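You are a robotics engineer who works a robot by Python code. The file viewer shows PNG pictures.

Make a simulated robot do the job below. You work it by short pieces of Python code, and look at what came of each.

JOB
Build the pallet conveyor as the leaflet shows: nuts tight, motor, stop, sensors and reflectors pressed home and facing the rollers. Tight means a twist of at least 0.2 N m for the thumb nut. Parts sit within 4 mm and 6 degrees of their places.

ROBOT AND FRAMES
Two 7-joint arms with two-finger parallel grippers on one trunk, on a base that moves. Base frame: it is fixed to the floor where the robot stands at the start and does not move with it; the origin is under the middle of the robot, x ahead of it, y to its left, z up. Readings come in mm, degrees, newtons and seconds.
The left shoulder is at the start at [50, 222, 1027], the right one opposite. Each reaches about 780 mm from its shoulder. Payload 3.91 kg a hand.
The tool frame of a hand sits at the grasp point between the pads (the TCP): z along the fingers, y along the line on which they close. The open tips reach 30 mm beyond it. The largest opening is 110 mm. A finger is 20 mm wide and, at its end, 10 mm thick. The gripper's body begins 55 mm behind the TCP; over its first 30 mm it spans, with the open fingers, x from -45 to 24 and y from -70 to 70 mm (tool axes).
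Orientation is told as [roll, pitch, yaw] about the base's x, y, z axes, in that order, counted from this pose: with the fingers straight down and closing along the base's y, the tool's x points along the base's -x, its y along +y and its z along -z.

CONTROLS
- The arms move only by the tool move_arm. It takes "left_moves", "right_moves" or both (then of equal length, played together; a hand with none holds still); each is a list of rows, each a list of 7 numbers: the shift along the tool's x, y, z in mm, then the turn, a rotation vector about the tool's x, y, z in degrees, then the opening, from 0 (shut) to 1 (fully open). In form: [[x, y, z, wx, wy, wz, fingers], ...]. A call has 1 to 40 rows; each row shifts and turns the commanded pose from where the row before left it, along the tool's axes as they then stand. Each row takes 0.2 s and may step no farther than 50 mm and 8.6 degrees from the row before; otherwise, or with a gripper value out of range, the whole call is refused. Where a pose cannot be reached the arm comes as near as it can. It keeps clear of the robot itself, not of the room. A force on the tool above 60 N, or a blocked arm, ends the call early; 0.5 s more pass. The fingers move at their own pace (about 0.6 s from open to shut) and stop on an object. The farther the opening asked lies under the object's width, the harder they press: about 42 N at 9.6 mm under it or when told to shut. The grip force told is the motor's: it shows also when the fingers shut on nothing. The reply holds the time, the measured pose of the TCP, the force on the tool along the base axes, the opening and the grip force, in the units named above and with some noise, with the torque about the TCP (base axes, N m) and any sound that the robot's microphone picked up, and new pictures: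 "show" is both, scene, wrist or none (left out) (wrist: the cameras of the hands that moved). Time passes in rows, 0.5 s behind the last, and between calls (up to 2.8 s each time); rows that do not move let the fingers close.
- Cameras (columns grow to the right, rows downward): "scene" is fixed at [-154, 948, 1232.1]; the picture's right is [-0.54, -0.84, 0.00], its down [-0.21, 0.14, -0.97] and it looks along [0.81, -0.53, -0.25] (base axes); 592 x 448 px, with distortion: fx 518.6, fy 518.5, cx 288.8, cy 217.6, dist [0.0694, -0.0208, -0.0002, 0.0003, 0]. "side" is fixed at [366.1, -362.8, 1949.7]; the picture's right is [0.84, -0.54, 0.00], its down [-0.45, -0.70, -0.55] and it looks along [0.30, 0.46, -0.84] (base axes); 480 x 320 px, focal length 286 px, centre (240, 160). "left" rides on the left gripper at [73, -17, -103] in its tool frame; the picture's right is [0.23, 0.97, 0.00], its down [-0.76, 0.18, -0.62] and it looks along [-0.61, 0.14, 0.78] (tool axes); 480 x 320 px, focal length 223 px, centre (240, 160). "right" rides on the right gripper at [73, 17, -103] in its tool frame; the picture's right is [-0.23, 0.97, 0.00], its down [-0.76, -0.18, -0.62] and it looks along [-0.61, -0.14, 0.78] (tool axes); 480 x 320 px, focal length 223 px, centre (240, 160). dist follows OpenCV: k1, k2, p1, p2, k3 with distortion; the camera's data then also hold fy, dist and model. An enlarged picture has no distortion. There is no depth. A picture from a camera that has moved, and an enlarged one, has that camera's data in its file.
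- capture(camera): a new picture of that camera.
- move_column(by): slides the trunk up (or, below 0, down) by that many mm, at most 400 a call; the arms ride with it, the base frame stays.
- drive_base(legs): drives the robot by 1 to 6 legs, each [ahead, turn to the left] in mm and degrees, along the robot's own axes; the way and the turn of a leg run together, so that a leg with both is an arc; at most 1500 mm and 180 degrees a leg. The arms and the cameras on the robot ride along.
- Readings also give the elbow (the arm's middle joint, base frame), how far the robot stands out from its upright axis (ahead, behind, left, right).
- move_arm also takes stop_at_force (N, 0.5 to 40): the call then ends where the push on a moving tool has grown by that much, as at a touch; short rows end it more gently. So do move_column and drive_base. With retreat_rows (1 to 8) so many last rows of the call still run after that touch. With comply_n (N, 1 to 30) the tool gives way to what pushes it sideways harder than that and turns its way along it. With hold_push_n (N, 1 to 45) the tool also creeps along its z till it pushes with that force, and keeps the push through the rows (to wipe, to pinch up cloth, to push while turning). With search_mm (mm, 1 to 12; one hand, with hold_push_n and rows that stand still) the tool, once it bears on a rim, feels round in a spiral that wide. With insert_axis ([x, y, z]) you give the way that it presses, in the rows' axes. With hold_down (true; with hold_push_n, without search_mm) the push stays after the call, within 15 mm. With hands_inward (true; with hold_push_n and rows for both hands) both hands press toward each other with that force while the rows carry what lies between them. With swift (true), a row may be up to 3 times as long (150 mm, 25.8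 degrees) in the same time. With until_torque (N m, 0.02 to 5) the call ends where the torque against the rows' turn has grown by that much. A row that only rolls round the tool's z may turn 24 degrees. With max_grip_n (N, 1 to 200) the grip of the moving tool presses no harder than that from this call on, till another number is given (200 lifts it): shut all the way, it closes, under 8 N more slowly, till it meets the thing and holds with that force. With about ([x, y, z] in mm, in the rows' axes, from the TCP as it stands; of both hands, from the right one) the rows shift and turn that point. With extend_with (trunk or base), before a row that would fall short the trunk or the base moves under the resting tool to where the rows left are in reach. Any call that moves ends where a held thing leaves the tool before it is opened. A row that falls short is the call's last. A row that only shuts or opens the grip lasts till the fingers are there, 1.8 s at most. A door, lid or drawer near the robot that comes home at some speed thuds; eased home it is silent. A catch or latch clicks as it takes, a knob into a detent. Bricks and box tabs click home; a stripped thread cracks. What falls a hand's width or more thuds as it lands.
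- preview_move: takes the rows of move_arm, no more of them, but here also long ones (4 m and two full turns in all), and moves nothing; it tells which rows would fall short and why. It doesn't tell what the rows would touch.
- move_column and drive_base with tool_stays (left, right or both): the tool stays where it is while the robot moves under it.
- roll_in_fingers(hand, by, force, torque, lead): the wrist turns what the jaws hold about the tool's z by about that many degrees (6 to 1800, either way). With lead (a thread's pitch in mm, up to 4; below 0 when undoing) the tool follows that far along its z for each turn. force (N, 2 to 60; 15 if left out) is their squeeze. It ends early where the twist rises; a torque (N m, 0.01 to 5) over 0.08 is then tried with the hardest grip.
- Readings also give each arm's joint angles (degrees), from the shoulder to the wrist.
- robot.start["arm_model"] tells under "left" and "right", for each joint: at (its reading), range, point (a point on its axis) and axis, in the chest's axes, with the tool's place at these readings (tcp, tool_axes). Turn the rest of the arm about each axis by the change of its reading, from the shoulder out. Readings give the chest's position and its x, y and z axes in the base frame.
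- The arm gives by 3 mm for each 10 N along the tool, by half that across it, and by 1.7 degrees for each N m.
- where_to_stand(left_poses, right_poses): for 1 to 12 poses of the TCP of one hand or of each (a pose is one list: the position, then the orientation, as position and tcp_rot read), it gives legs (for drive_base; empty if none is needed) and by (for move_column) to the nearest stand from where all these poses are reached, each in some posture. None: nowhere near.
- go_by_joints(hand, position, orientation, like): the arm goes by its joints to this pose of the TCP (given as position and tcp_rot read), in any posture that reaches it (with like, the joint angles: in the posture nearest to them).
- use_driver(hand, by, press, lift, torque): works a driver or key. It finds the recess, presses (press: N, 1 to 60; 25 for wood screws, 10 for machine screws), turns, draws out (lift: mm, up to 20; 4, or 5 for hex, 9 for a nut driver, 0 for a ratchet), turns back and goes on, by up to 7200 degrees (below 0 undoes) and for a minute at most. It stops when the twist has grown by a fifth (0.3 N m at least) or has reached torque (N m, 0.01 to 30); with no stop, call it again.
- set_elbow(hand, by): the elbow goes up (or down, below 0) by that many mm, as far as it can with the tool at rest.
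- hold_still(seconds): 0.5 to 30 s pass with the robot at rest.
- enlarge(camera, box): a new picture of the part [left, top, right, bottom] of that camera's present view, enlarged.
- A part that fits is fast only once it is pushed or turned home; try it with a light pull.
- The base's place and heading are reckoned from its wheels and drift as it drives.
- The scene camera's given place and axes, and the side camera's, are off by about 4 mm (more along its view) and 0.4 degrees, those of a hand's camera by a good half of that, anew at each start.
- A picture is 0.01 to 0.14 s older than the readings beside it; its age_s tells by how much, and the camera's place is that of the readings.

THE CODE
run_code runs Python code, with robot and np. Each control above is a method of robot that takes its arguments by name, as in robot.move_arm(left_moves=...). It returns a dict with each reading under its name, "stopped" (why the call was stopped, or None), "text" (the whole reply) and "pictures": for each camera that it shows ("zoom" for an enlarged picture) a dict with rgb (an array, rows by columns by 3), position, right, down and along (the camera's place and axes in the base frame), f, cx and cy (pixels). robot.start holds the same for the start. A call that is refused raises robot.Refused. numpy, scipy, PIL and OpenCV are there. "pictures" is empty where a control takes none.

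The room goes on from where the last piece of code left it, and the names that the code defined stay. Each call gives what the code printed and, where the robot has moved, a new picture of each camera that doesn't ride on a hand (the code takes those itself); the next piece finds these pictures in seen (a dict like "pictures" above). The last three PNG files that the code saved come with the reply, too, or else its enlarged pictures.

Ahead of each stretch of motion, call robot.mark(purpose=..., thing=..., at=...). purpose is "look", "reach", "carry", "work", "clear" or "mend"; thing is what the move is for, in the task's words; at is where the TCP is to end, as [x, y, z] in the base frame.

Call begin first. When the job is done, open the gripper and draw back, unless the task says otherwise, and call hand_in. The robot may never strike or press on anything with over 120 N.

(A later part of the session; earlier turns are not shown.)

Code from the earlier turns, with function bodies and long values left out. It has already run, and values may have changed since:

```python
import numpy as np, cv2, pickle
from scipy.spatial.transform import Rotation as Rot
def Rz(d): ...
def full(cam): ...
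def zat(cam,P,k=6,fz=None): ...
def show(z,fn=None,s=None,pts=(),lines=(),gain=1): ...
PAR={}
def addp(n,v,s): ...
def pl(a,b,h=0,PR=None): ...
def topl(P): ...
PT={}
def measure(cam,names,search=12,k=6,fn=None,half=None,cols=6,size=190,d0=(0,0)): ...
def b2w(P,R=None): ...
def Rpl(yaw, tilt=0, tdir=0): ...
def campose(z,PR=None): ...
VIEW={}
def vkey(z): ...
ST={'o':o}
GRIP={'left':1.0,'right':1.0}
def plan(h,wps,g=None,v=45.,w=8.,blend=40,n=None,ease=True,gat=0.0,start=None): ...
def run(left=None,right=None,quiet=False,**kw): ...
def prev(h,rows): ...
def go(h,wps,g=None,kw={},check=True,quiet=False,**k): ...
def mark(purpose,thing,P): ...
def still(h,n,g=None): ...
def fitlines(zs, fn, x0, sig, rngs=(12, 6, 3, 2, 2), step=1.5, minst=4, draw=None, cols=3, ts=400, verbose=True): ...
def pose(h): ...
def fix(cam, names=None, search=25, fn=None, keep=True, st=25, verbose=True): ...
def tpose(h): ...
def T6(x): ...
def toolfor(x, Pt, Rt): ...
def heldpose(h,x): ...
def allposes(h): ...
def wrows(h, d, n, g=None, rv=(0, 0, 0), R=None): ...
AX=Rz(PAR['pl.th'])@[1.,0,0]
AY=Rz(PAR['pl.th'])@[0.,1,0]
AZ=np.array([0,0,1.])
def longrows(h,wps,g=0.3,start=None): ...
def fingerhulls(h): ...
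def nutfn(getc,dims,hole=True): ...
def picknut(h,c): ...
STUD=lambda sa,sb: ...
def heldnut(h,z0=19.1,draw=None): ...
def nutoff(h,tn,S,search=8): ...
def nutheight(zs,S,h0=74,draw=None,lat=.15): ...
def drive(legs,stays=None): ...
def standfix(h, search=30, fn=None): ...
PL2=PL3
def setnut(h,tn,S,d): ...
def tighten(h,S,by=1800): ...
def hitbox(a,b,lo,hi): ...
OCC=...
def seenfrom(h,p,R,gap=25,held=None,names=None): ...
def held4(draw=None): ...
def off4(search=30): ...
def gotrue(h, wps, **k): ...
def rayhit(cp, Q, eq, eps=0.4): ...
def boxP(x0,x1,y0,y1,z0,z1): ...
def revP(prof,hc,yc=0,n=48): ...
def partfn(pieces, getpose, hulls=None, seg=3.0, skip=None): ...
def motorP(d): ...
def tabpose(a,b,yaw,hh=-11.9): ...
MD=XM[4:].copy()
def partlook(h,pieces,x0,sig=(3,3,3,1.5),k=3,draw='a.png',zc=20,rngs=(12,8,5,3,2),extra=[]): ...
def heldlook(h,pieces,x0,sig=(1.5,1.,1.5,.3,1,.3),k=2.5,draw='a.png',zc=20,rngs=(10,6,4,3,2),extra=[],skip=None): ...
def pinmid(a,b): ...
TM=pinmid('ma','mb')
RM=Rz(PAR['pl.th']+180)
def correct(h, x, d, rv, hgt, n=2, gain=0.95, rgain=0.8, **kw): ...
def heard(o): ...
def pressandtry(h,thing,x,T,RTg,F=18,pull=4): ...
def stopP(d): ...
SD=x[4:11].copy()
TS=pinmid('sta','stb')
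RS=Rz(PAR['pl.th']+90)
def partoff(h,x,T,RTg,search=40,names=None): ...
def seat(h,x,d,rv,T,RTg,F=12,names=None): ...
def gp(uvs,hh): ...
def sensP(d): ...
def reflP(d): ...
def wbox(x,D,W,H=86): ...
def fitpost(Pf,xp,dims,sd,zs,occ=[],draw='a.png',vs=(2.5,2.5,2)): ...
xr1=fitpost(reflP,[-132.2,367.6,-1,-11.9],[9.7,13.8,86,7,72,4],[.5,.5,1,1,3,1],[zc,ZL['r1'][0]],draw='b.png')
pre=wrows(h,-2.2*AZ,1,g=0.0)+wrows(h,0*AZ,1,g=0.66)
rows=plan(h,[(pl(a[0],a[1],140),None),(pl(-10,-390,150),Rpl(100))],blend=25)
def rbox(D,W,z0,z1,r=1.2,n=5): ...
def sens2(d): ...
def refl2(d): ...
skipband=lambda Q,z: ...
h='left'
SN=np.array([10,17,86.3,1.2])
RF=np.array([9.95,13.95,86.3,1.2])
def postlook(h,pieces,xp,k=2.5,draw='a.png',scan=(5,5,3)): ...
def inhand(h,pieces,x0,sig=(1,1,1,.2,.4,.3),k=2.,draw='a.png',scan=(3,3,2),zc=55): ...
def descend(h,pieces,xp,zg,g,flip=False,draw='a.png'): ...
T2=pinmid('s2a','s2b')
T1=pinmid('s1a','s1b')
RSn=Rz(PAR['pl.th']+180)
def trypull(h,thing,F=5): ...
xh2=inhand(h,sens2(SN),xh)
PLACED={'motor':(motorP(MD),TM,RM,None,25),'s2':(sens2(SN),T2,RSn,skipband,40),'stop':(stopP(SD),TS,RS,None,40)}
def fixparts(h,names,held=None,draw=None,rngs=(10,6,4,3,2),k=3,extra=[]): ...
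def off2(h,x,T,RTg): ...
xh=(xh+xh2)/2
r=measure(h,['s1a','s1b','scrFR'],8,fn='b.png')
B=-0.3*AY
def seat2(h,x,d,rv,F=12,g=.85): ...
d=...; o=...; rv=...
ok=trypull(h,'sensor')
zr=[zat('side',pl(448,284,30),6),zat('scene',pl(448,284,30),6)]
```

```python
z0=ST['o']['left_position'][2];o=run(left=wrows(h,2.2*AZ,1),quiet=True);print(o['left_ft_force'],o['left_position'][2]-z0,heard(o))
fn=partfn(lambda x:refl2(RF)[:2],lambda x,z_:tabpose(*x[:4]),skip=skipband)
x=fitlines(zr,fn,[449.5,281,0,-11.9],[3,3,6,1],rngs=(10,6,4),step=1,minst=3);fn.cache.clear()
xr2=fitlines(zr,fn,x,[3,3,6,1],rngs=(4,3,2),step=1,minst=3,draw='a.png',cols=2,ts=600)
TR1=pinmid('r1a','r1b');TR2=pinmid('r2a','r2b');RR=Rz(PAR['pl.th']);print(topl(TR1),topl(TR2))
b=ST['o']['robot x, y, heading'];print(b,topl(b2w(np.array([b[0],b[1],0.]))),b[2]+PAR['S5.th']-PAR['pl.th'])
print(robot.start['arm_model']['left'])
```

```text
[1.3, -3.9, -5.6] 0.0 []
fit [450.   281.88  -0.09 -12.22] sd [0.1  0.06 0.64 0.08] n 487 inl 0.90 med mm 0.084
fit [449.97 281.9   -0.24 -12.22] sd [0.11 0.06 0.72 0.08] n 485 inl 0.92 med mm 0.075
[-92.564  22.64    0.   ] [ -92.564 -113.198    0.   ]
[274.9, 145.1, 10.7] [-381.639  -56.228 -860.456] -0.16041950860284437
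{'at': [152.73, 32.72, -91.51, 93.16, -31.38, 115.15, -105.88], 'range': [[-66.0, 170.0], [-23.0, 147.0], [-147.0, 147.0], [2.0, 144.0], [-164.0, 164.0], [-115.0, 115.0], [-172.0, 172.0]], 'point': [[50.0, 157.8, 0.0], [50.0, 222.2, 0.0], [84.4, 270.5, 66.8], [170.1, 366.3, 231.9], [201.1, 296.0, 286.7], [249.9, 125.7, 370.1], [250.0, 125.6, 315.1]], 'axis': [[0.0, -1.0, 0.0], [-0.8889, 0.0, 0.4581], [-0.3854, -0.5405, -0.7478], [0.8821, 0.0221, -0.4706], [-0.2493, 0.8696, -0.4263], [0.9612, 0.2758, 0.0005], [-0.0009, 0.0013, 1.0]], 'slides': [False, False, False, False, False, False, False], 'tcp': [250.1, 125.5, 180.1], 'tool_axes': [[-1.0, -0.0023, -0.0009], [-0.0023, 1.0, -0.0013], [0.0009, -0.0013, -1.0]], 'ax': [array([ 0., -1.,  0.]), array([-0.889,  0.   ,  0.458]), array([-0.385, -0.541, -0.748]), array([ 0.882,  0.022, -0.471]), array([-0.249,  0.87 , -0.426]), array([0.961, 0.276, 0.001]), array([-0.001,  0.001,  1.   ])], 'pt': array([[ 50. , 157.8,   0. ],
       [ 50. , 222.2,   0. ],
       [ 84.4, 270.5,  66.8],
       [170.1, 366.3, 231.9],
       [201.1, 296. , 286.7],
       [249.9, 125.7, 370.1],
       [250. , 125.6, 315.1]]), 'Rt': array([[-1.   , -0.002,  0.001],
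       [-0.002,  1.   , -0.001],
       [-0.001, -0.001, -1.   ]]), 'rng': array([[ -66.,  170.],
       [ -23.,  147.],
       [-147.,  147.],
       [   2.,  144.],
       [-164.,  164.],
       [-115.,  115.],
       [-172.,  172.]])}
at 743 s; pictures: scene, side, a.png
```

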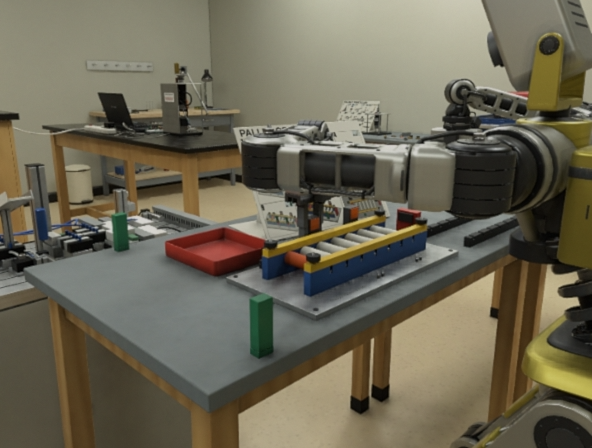

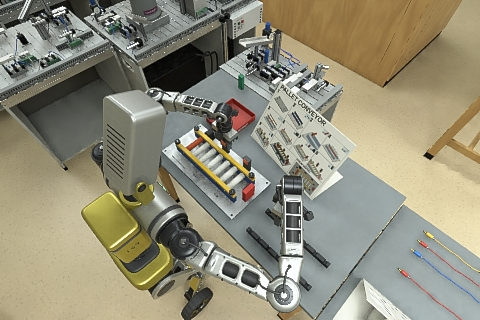

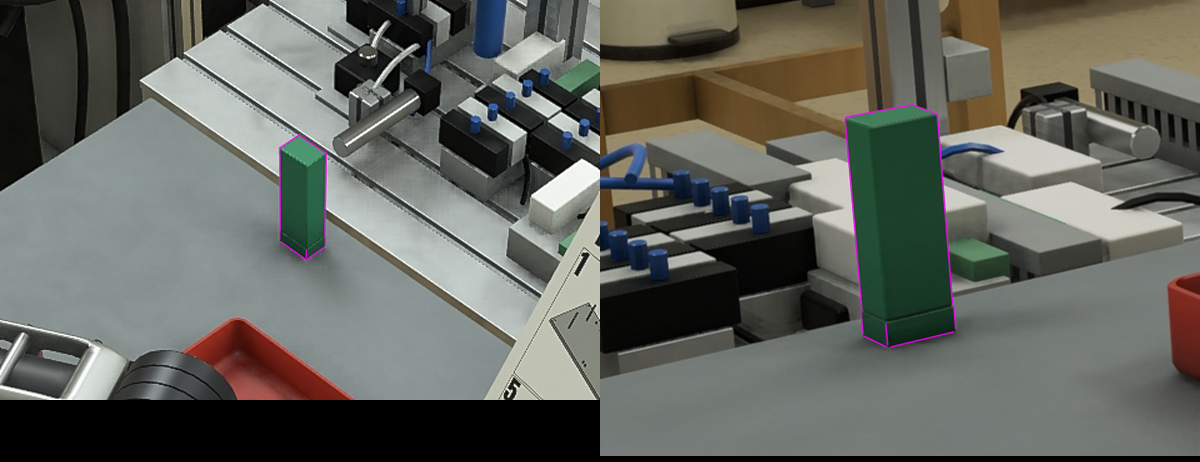

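```python
def reflF(d=None): return [(k,q*[-1,-1,1]) for k,q in refl2(RF)]
RRF=Rz(PAR['pl.th']+180)
p,R=pose(h);a=topl(p)
P3,_=tabpose(*xr1[:3])
t=robot.preview_move(left_moves=longrows(h,[(pl(a[0],a[1],140),None),(P3+[0,0,126],Rpl(179)),(P3+[0,0,68],None),(pl(-125,330,110),None),(pl(-100,150,115),None),(TR1+[0,0,100],Rpl(180)),(TR1+[0,0,68],None)]))['text'];print(t)
for al in(25,30,35):
    Rl=Rpl(180,al,0)
    t=robot.preview_move(left_moves=longrows(h,[(pl(a[0],a[1],150),None),(TR2+[0,0,130],Rl),(TR2+[0,0,68],None)]))['text'];print(al,t)
```

```text
every row is in reach
25 every row is in reach
30 every row is in reach
35 every row is in reach
at 743 s; pictures: scene, side
```

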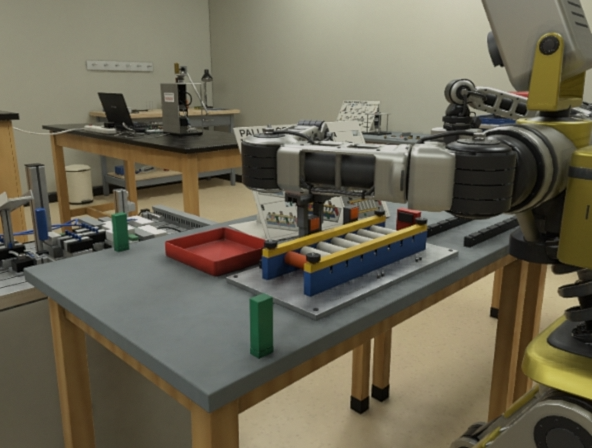

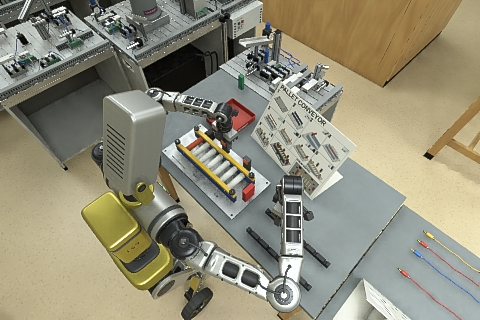

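```python
mark('clear','sensor',p+[0,0,65])
o=run(left=wrows(h,-2.5*AZ,1,g=0.0)+wrows(h,0*AZ,1,g=0.45),quiet=True)
mark('reach','reflector',P3+[0,0,68])
wps=[(pl(a[0],a[1],140),None),(pl(-20,200,138),None),(P3+pl(1.5,-4,2)-pl(0,0,0)+[0,0,126],Rpl(179))]
o=go(h,wps,g=.4,gat=1.2,blend=20)
z=full(h);show(z,'b.png')
xp=postlook(h,reflF(),np.r_[xr1[:2]+[1.5,-4],179,-11],draw='a.png')
```

```text
t=747.0 stop=None
 left p=[442.7, 604.1, 977.0] r=[-0.3, 0.1, -170.2] F=[-0.7, 0.1, -0.3] T=[-0.01, 0.02, 0.0] gap=44.0 gf=0.0
    q=[92.4, 106.4, -75.6, 129.0, -80.1, 103.4, 22.5] elbow=[165.6, 648.2, 1098.8]
 base=[274.9, 145.1, 10.7] chest=[277.0, 145.2, 1096.2]
 >> left joints allow a turn about the tool's z of: [190.0, -150.0]
 >> stops so far: 1
   plate coords left [-129.59  363.    115.99] rpy [ -0.29  -0.03 178.78]
fit [-128.66  364.12  178.59  -12.08] sd [0.17 0.06 0.32 0.37] n 284 inl 0.75 med mm 0.124
at 747 s; pictures: scene, side, b.png, a.png
```

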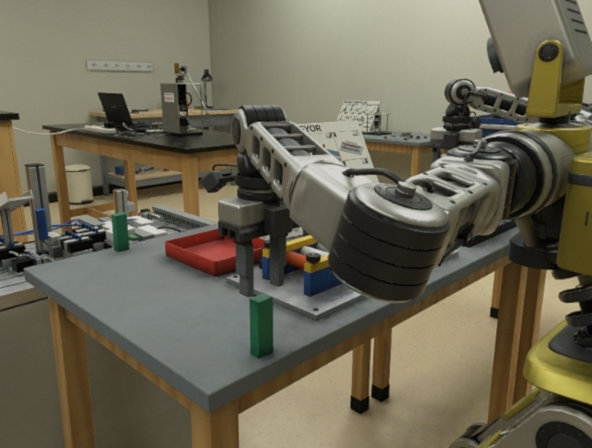

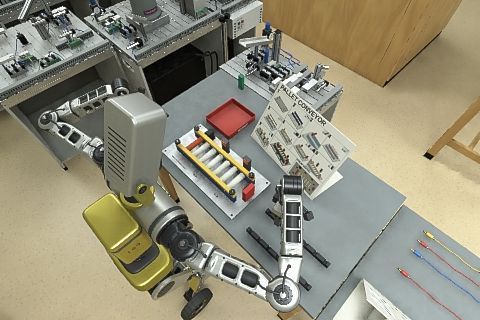

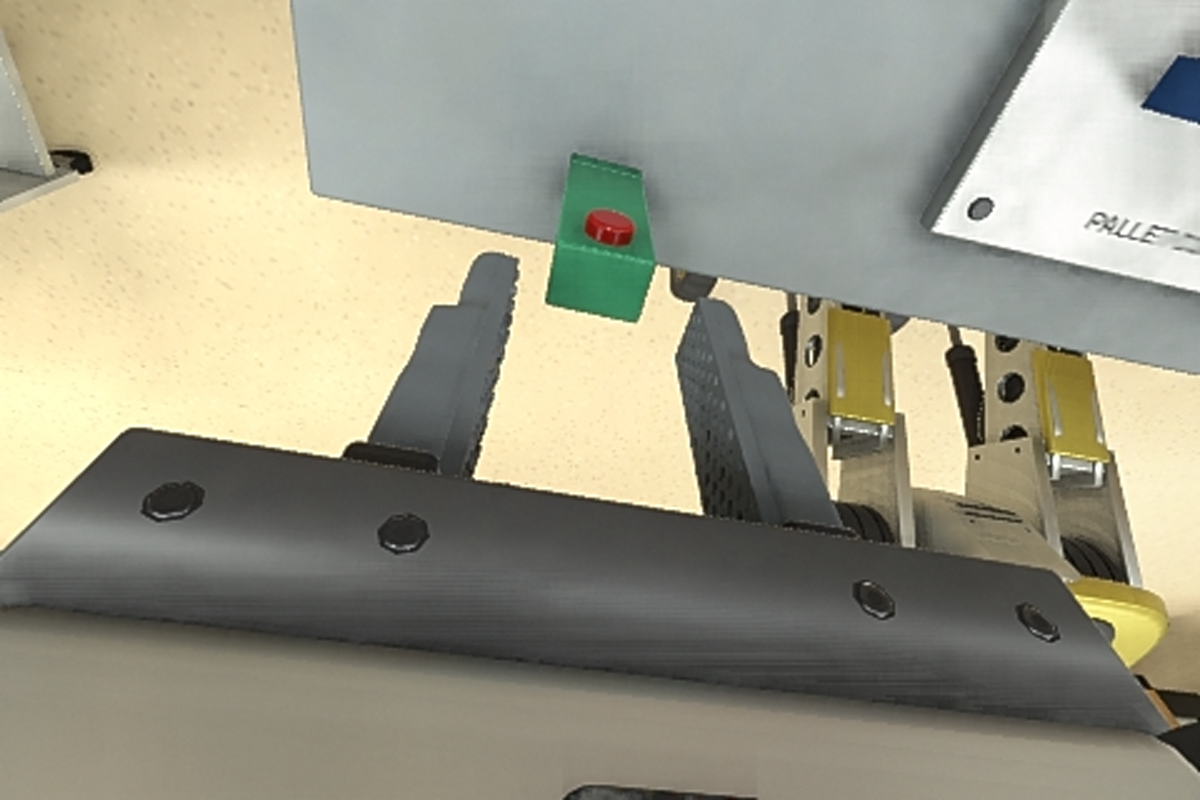

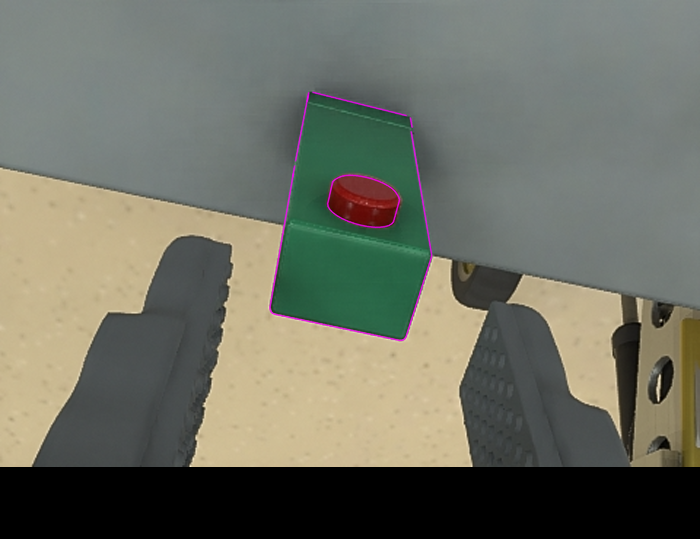

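```python
RP=reflF()[:2]
xp=postlook(h,RP,xp,draw=None,scan=(2,2,1))
t=descend(h,RP,xp,67.5,.4,draw=None)
assert abs(t[0])<3 and abs(t[1])<3
o=run(left=[[float(t[0]*.5),float(t[1]*.6),0,0,0,0,0.0]]);assert 25<o['left_finger_gap']<29
xh=inhand(h,RP,np.r_[t[0]*.7,-.2,t[2],0,t[4],0],draw=None)
mark('carry','reflector',toolfor(xh,TR1,RRF)[0])
Pt,Rt=toolfor(xh,TR1-3*AX+32*AZ,RRF)
p,R=pose(h);a=topl(p)
wps=[(pl(a[0]+3,a[1]-6,104),None),(pl(-103,200,112),None),(pl(-100,60,110),Rpl(180)),(Pt,Rt)]
o=go(h,wps,blend=30)
fix(h,search=50,fn='b.png');allposes(h)
z=full(h);show(z,'c.png',pts=[PT[n](PAR) for n in PL2])
xh2=inhand(h,RP,xh)
```

```text
fit [-128.74  364.1   178.57  -12.24] sd [0.19 0.07 0.39 0.39] n 242 inl 0.76 med mm 0.114
 part in tool [  0.88  -0.47 128.23  -0.29   0.03   0.21]
None [0.2, -0.3, -0.3]
fit [-0.25 -0.5  67.35 -0.23  0.04  0.32] sd [0.17 0.11 0.3  0.11 0.18 0.42] n 222 inl 0.91 med mm 0.067
t=749.1 stop=None
 left p=[443.8, 605.9, 917.4] r=[-0.3, 0.2, -170.3] F=[0.4, 0.0, 0.9] T=[-0.03, 0.01, 0.0] gap=27.1 gf=41.5
    q=[84.2, 108.6, -83.7, 130.8, -88.3, 89.4, 21.1] elbow=[156.1, 641.4, 1111.5]
 base=[274.9, 145.1, 10.7] chest=[278.2, 145.8, 1101.2]
 >> left joints allow a turn about the tool's z of: [190.0, -150.0]
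 >> stops so far: 1
   plate coords left [-127.92  363.8    56.19] rpy [ -0.29   0.05 178.9 ]
fit [-0.31 -0.42 67.47 -0.04  0.12  0.02] sd [0.22 0.14 0.51 0.19 0.27 0.27] n 87 inl 0.98 med mm 0.037
t=751.6 stop=None
 left p=[539.9, 275.2, 961.6] r=[-0.2, -0.2, -169.4] F=[1.5, -0.5, -0.7] T=[0.0, 0.02, 0.03] gap=27.1 gf=41.9
    q=[95.2, 32.2, -82.0, 131.3, -79.4, 95.3, 99.8] elbow=[515.4, 560.5, 1124.2]
 base=[274.9, 145.1, 10.7] chest=[277.0, 145.1, 1095.2]
 >> left joints allow a turn about the tool's z of: [270.0, -70.0]
 >> stops so far: 1
   plate coords left [-98.42  22.82 101.23] rpy [ -0.27  -0.13 179.74]
view (157, 'left') n 5 med mm 0.04 worst scrNR 0.06
left ['scrNR', 'r1a', 'r2a', 'r1b', 'r2b']
V87.tx=-0.63(0.29) V87.rx=-0.01(0.13) V87.ty=-0.20(0.48) V87.ry=0.07(0.07) V87.tz=1.19(0.33) V87.rz=-0.11(0.04)
tcp  [-96.87  21.61 101.14] [ -0.2   -0.2  179.74]
cam  [-98.42  22.82 101.23] [ -0.27  -0.13 179.74]
true [-99.11  23.15 100.19] [ -0.28  -0.14 179.88]
fit [-0.15 -0.23 67.06 -0.   -0.11 -0.04] sd [0.22 0.13 0.52 0.19 0.27 0.27] n 86 inl 0.98 med mm 0.038
at 752 s; pictures: scene, side, b.png, c.png, a.png
```

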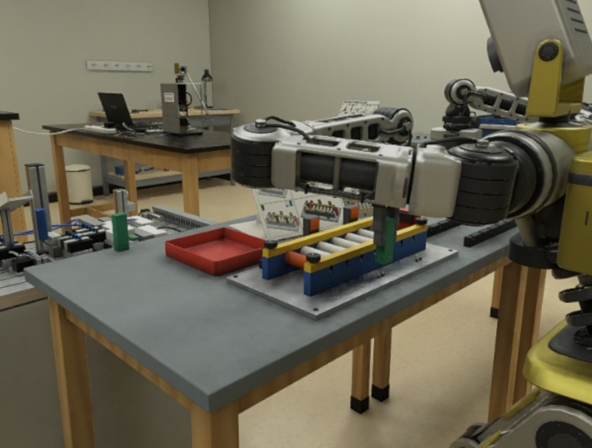

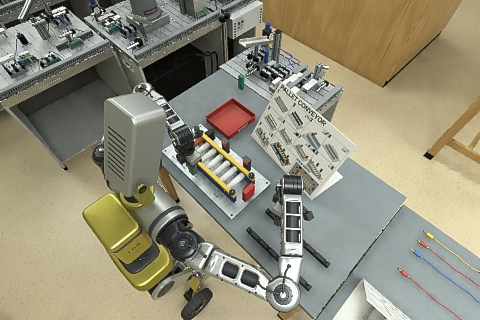

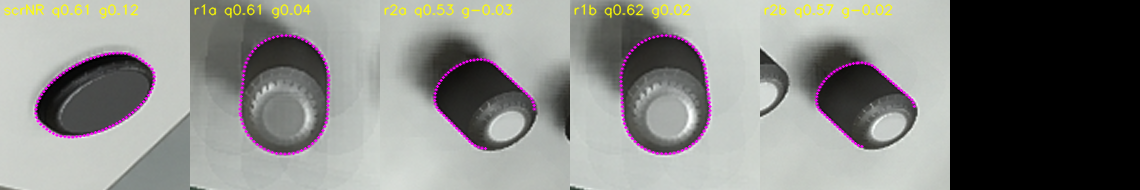

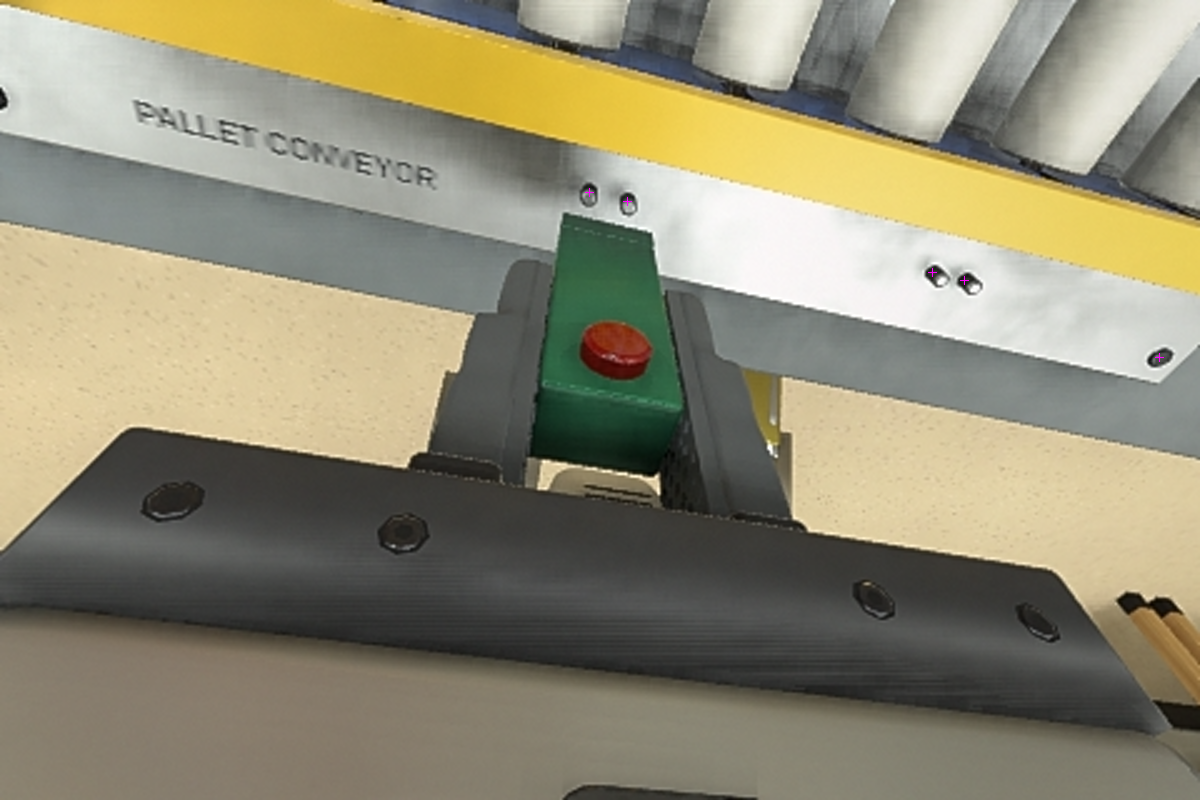

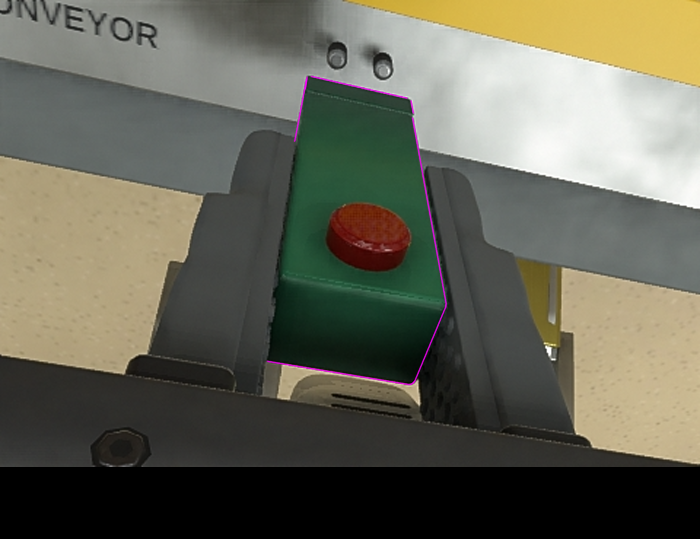

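```python
xh=(xh+xh2)/2
d,rv=partoff(h,xh,TR1,RRF)
o=correct(h,xh,d,rv,11.5);print(o['left_ft_force'])
d,rv=partoff(h,xh,TR1,RRF)
P,R=heldpose(h,xh);z=zat('scene',TR1+[0,0,25],6);fn=partfn(lambda x:RP,lambda x,z:(P,R));show(z,'b.png',lines=fn(None,z),gain=1.3)
if np.linalg.norm(d[:2])<1.8:
    o=seat2(h,xh,d,rv)
    d,rv=partoff(h,xh,TR1,RRF)
x3=inhand(h,RP,xh)
```

```text
part from seat [-6.95  1.17 32.93] turn [ 0.26  0.14 -0.11] V87 ['scrNR', 'r1a', 'r2a', 'r1b', 'r2b']
[0.9, 0.1, -0.4]
 part from seat [-0.65  1.01 10.47] turn [ 0.17  0.09 -0.25] V88 ['r2a', 'r2b']
stopped in row 10 (left hand): the force on the tool changed by as much as was asked; the commanded pose now lies on the row's line, as far along as the tool got [-3.2, 2.5, 0.6] [0.0, -0.04, 0.04] ['heard: snap'] [544.3, 275.5, 927.9]
 part from seat [ 0.26  0.24 -0.13] turn [-0.06 -0.11  0.15] V89 ['r2a', 'r2b']
fit [-0.59  0.08 67.53 -0.03 -0.09 -0.04] sd [0.49 0.21 0.57 0.19 0.37 0.28] n 60 inl 0.97 med mm 0.026
at 755 s; pictures: scene, side, b.png, a.png
```

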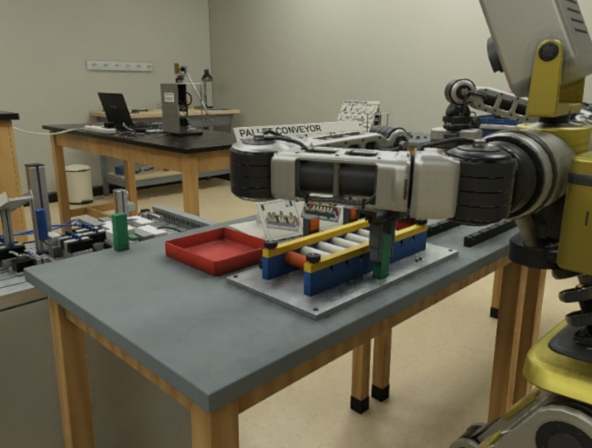

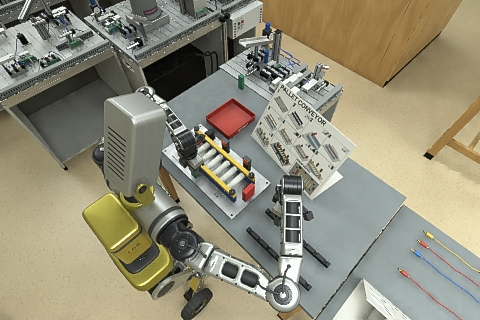

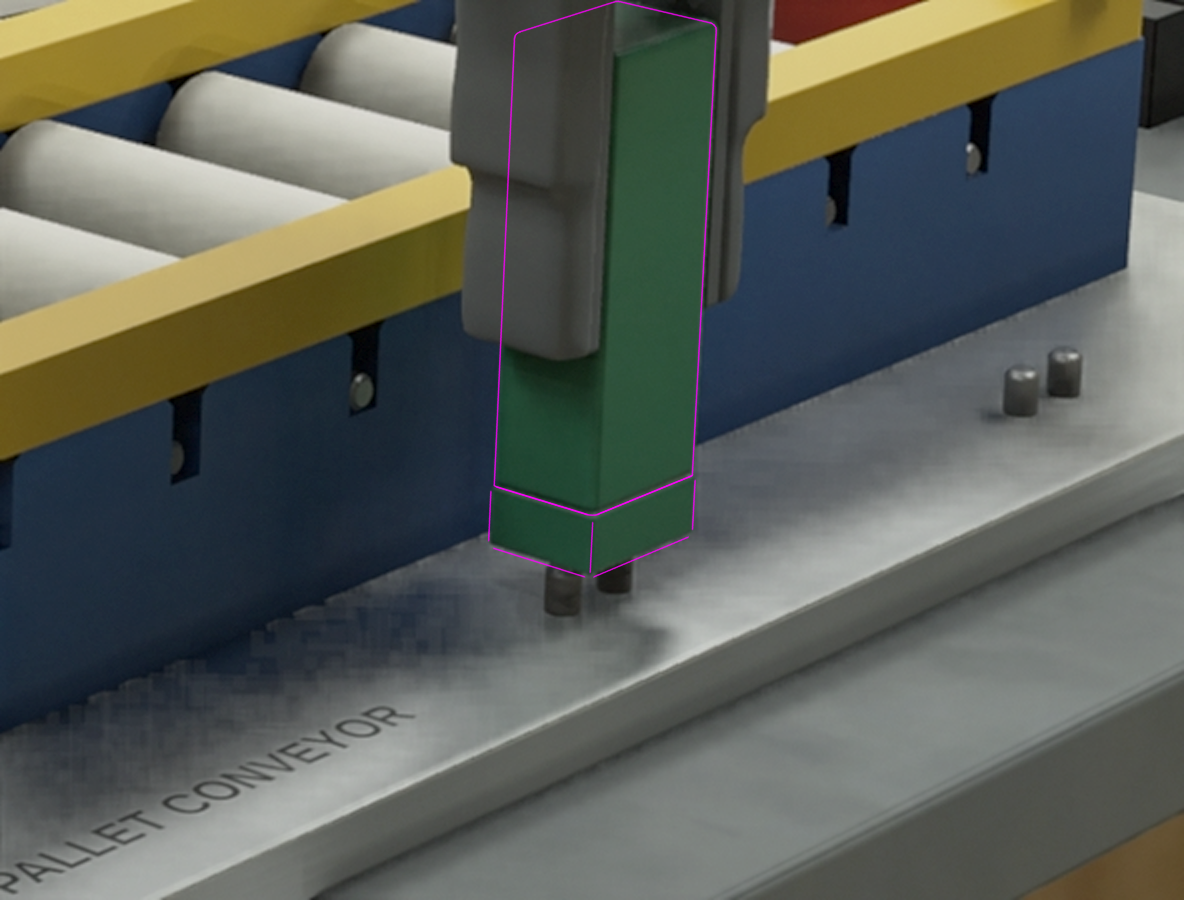

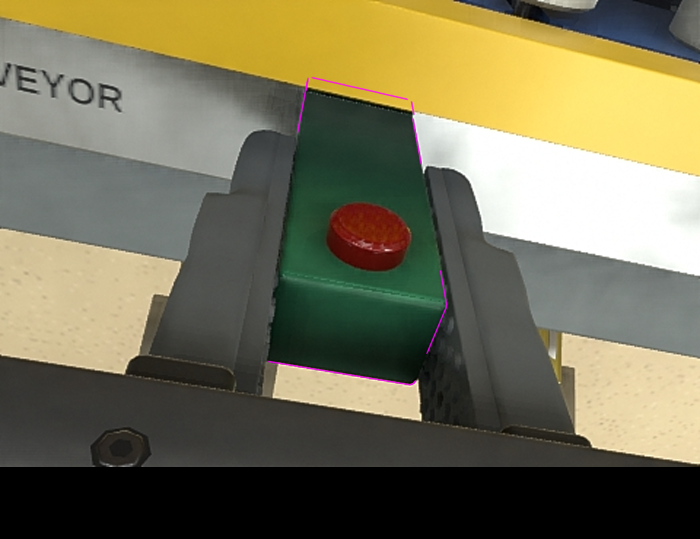

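```python
ok=trypull(h,'reflector',F=6.5);assert ok
PLACED['r1']=(refl2(RF)[:2],TR1,RR,skipband,40)
p,R=pose(h);a=topl(p)
mark('clear','reflector',pl(-60,150,150))
pre=wrows(h,-2.2*AZ,1,g=0.0)+wrows(h,0*AZ,1,g=0.42);GRIP[h]=.42
rows=plan(h,[(pl(a[0],a[1],140),None),(pl(-55,150,152),Rpl(196))],blend=18);assert prev(h,pre+rows)
o=run(left=pre+rows)
P4,_=tabpose(*xr2[:3]);mark('reach','reflector',P4+[0,0,70])
o=drive([[68,-24]])
standfix('left',50,'b.png');allposes('left')
z=full('left');show(z,'a.png',pts=[PT[n](PAR) for n in PL2])
```

```text
pull None [-0.7, 0.9, -0.9] ['heard: pop'] rose 6.3
Traceback (most recent call last):
  File "code151", line 1, in <module>
    ok=trypull(h,'reflector',F=6.5);assert ok
                                           ^^
AssertionError
at 756 s; pictures: scene, side
```

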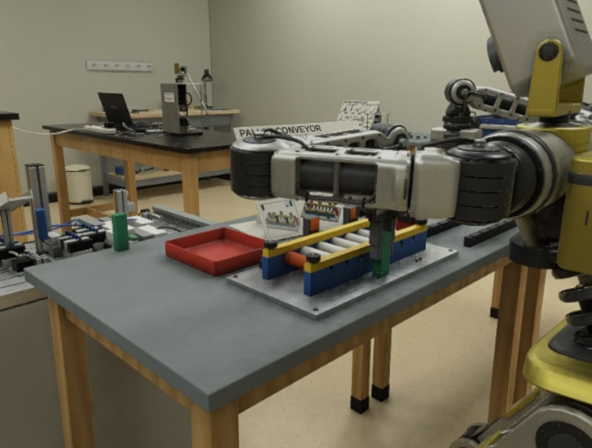

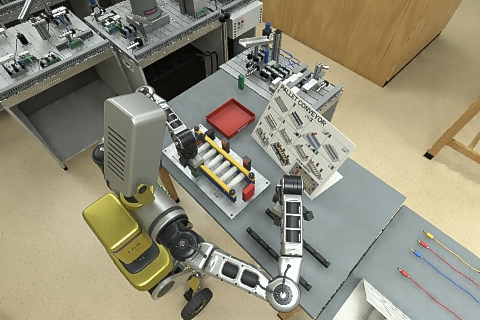

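```python
mark('mend','reflector',toolfor(xh,TR1,RRF)[0])
x3=inhand(h,RP,xh,draw=None)
d,rv=partoff(h,xh,TR1,RRF)
rows=wrows(h,-d*[.6,.6,0]-1.5*AZ,1)+wrows(h,-(d[2]-1.5+4.5)*AZ,6)
o=run(left=rows,stop_at_force=16,quiet=True);print(o['stopped'],o[h+'_ft_force'],o[h+'_torque'],heard(o),o[h+'_position'])
d,rv=partoff(h,xh,TR1,RRF)
P,R=heldpose(h,xh);z=zat('scene',TR1+[0,0,25],6);show(z,'a.png',gain=1.3)
```

```text
fit [-2.42  0.82 69.    0.05 -0.36 -0.  ] sd [0.27 0.2  0.6  0.19 0.29 0.28] n 80 inl 0.88 med mm 0.041
 part from seat [ 0.77 -0.1   4.02] turn [-0.02  0.01  0.13] V90 ['r2a', 'r2b']
None [-1.0, 1.8, 10.1] [0.05, 0.11, -0.02] [] [545.6, 275.9, 929.0]
 part from seat [ 0.47  0.07 -0.02] turn [-0.11 -0.21  0.17] V91 ['r2a', 'r2b']
at 757 s; pictures: scene, side, a.png
```

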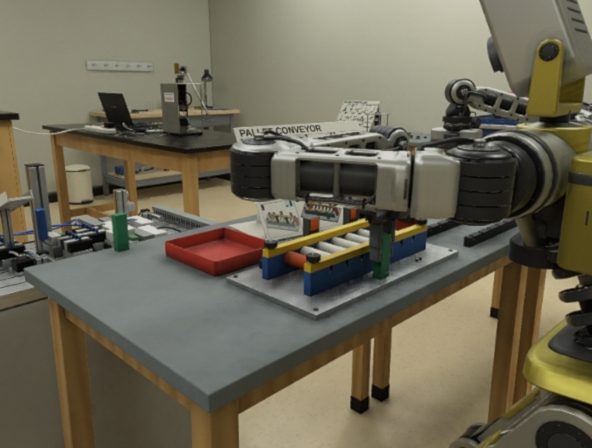

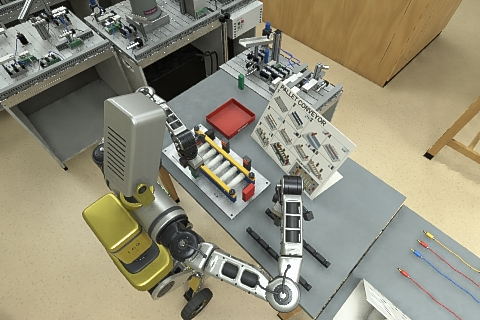

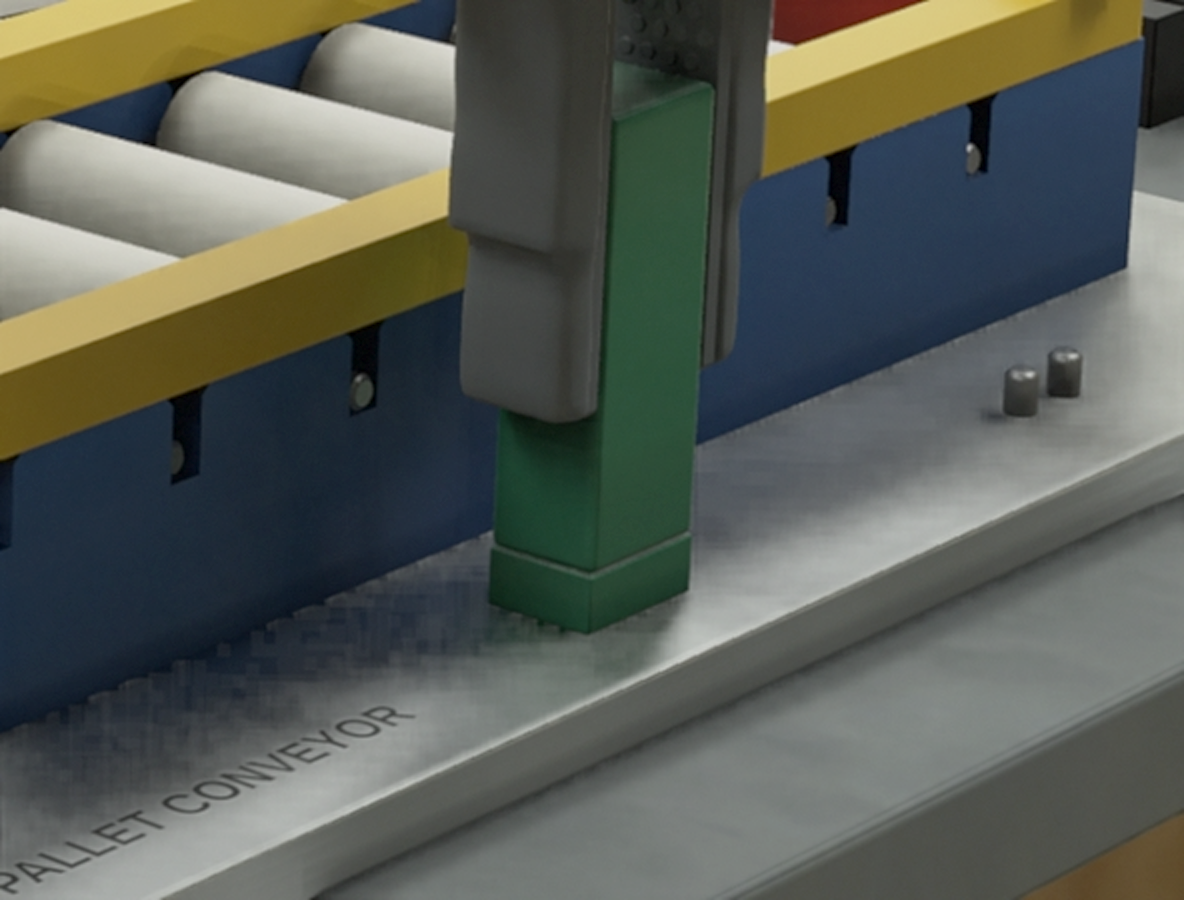

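```python
print(ST['o']['text'])
o=run(left=wrows(h,-5*AZ,4),stop_at_force=16,quiet=True);print(o['stopped'],o[h+'_ft_force'],o[h+'_torque'],heard(o),o[h+'_position'])
d,rv=partoff(h,xh,TR1,RRF)
z=zat('scene',TR1+[0,0,25],6);show(z,'a.png',gain=1.3)
```

```text
time: 757.3
left_position: [545.6, 275.9, 929.0]
left_tcp_rot: [0.1, 0.2, -169.1]
left_ft_force: [-1.0, 1.8, 10.1]
left_torque: [0.05, 0.11, -0.02]
left_finger_gap: 27.1
left_finger_force: 41.4
left_joint angles: [91.0, 32.5, -85.8, 131.2, -86.3, 93.0, 99.0]
left_elbow: [518.0, 561.4, 1103.0]
right_position: [704.4, -112.0, 1011.2]
right_tcp_rot: [-0.1, 0.2, 111.1]
right_ft_force: [0.3, -0.4, 0.6]
right_torque: [0.0, 0.0, -0.01]
right_finger_gap: 72.4
right_finger_force: 0.0
right_joint angles: [100.3, 73.4, -81.1, 113.7, -79.6, 106.1, 121.6]
right_elbow: [522.2, -319.4, 1118.5]
left joints allow a turn about the tool's z of: [270.0, -70.0]
trunk travel left (down, up): [-338.0, 144.0]
robot x, y, heading: [274.9, 145.1, 10.7]
stands out: [429.0, 293.0, 423.0, 566.0]
chest position: [276.6, 145.0, 1095.3]
chest axes: [[0.9822, 0.1876, 0.0005], [-0.1876, 0.9822, 0.0], [-0.0005, -0.0001, 1.0]]
stops so far: 1
None [-1.9, 2.3, 23.6] [0.1, 0.22, 0.03] [] [545.6, 275.9, 929.0]
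 part from seat [0.49 0.08 0.01] turn [-0.09 -0.25  0.17] V92 ['r2a', 'r2b']
at 758 s; pictures: scene, side, a.png
```

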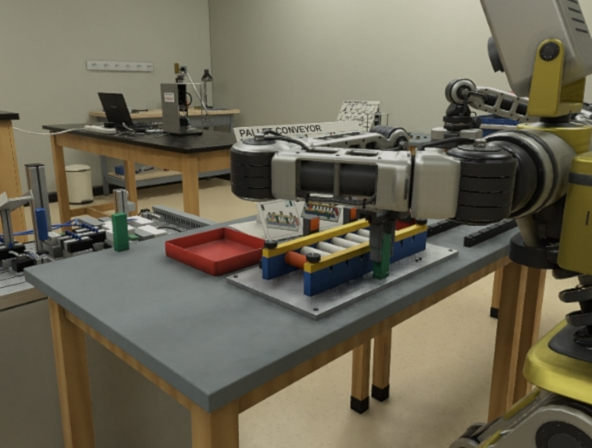

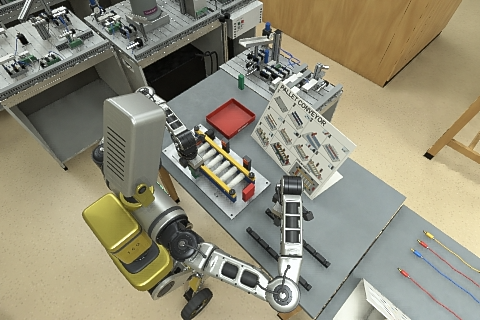

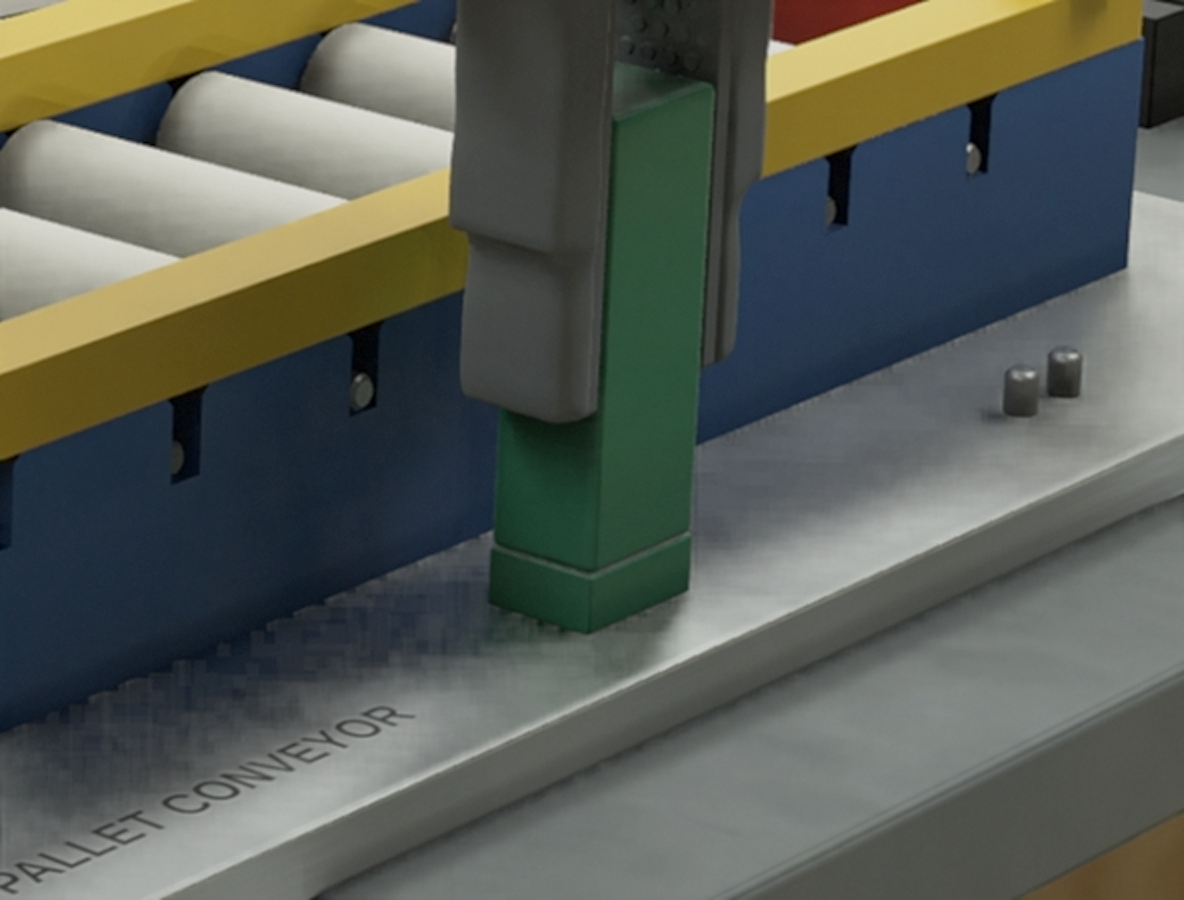

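```python
z0=ST['o']['left_position'][2]
o=run(left=wrows(h,8*AZ,3),quiet=True);print(o[h+'_ft_force'],heard(o),o[h+'_position'][2]-z0)
for i in range(6):
    f=o[h+'_ft_force'][2]
    if f<-2.8 or o[h+'_position'][2]-z0>.6:break
    o=run(left=wrows(h,max(.7,min((f+3)*.3,2))*AZ,1)+still(h,1),quiet=True);print(o[h+'_ft_force'],heard(o),o[h+'_position'][2]-z0)
```

```text
[-0.4, 0.7, 2.3] [] 0.10000000000002274
[0.4, 0.6, -1.1] [] 2.0
at 760 s; pictures: scene, side
```

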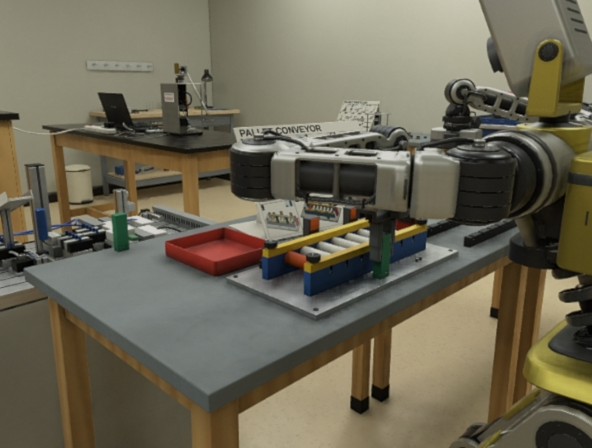

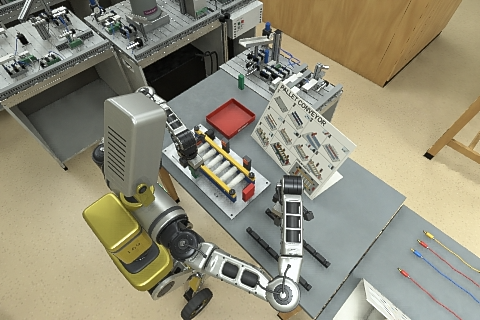

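```python
d,rv=partoff(h,xh,TR1,RRF)
o=run(left=wrows(h,(18-d[2])*AZ,2),quiet=True);print(o[h+'_ft_force'],heard(o))
d,rv=partoff(h,xh,TR1,RRF)
x3=inhand(h,RP,xh,draw='b.png',scan=None)
z=zat('scene',TR1+[0,0,25],6);show(z,'a.png',gain=1.3)
```

```text
part from seat [ 0.32 -0.12  0.53] turn [-0.09 -0.07  0.17] V93 ['r2a', 'r2b']
[0.3, -0.2, 0.8] []
 part from seat [ 0.09  0.01 19.18] turn [ 0.02 -0.12  0.28] V94 ['scrNR', 'r2a', 'r2b']
fit [-0.26 -0.15 67.14  0.03 -0.12  0.01] sd [0.22 0.13 0.5  0.18 0.27 0.27] n 86 inl 1.00 med mm 0.029
at 760 s; pictures: scene, side, b.png, a.png
```

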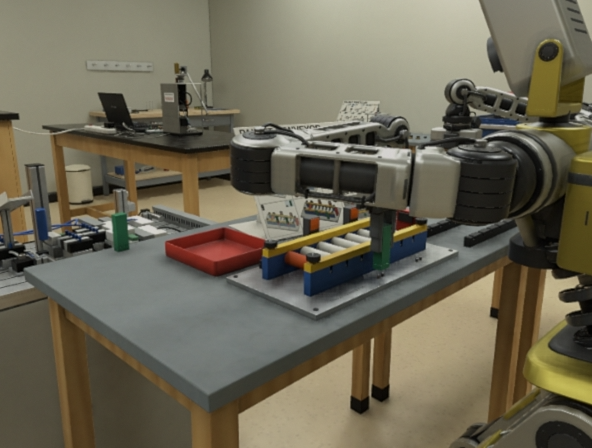

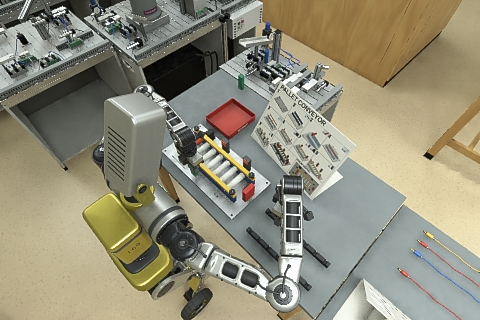

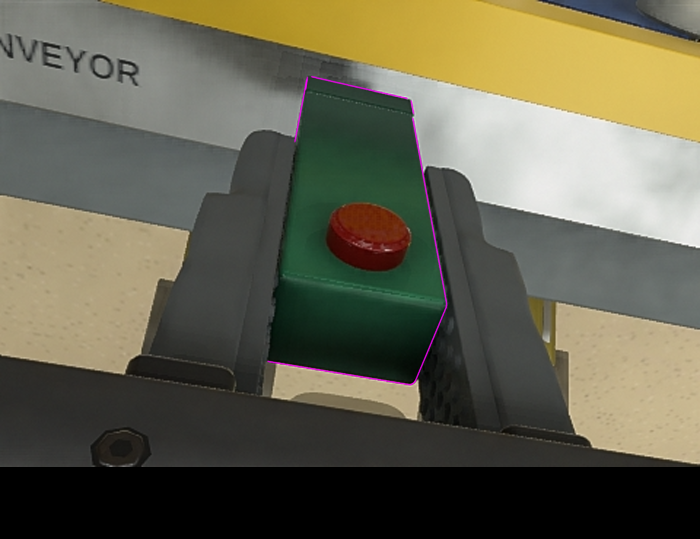

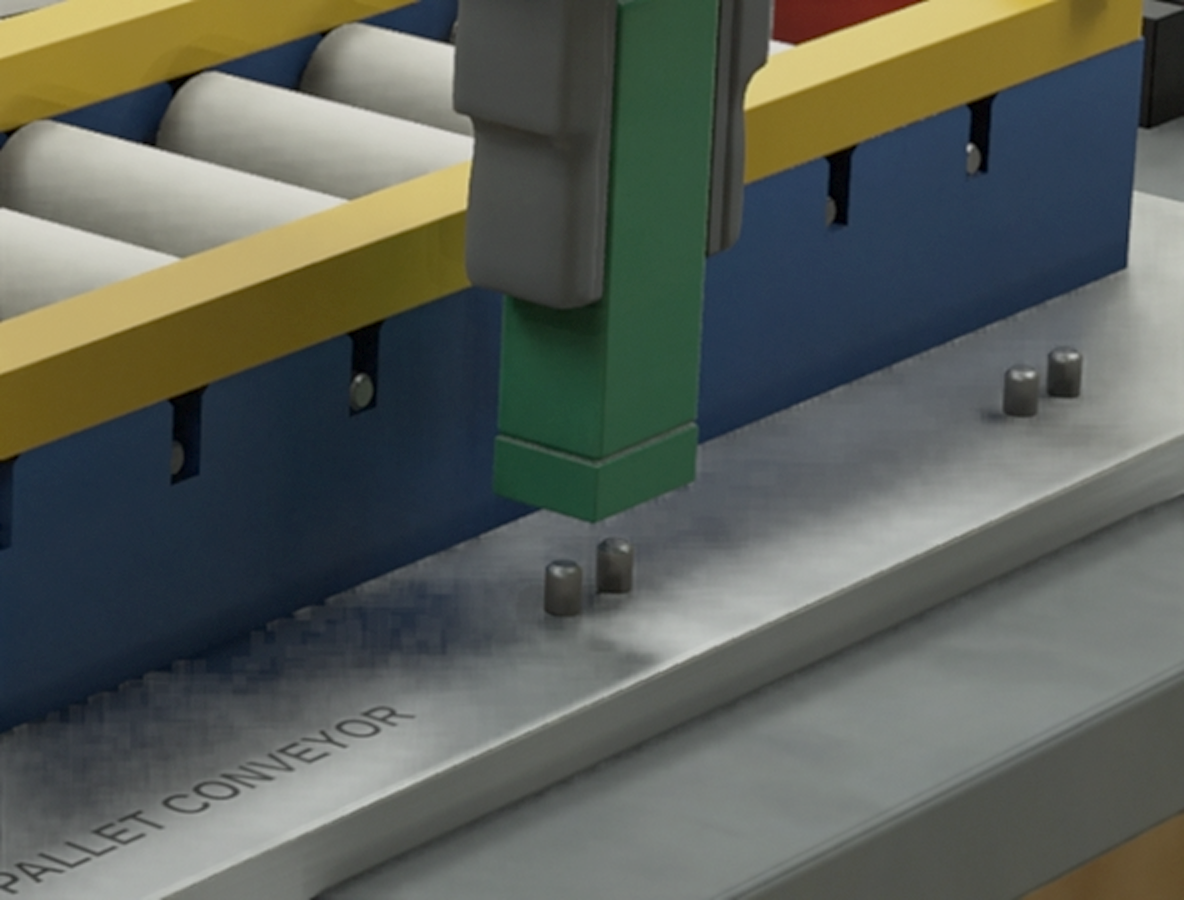

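```python
rows=wrows(h,-(d[2]-9.5)*AZ,2)+wrows(h,-15*AZ,9)
o=run(left=rows,stop_at_force=16,quiet=True);print(o['stopped'],o[h+'_ft_force'],o[h+'_torque'],heard(o),o[h+'_position'])
d,rv=partoff(h,xh,TR1,RRF)
z=zat('scene',TR1+[0,0,25],6);show(z,'a.png',gain=1.3)
```

```text
stopped in row 11 (left hand): the force on the tool changed by as much as was asked; the commanded pose now lies on the row's line, as far along as the tool got [0.2, -1.3, -0.5] [0.01, -0.03, 0.02] ['heard: snap'] [545.8, 276.0, 929.2]
 part from seat [0.32 0.71 0.33] turn [-0.08 -0.13  0.21] V95 ['r2a', 'r2b']
at 763 s; pictures: scene, side, a.png
```

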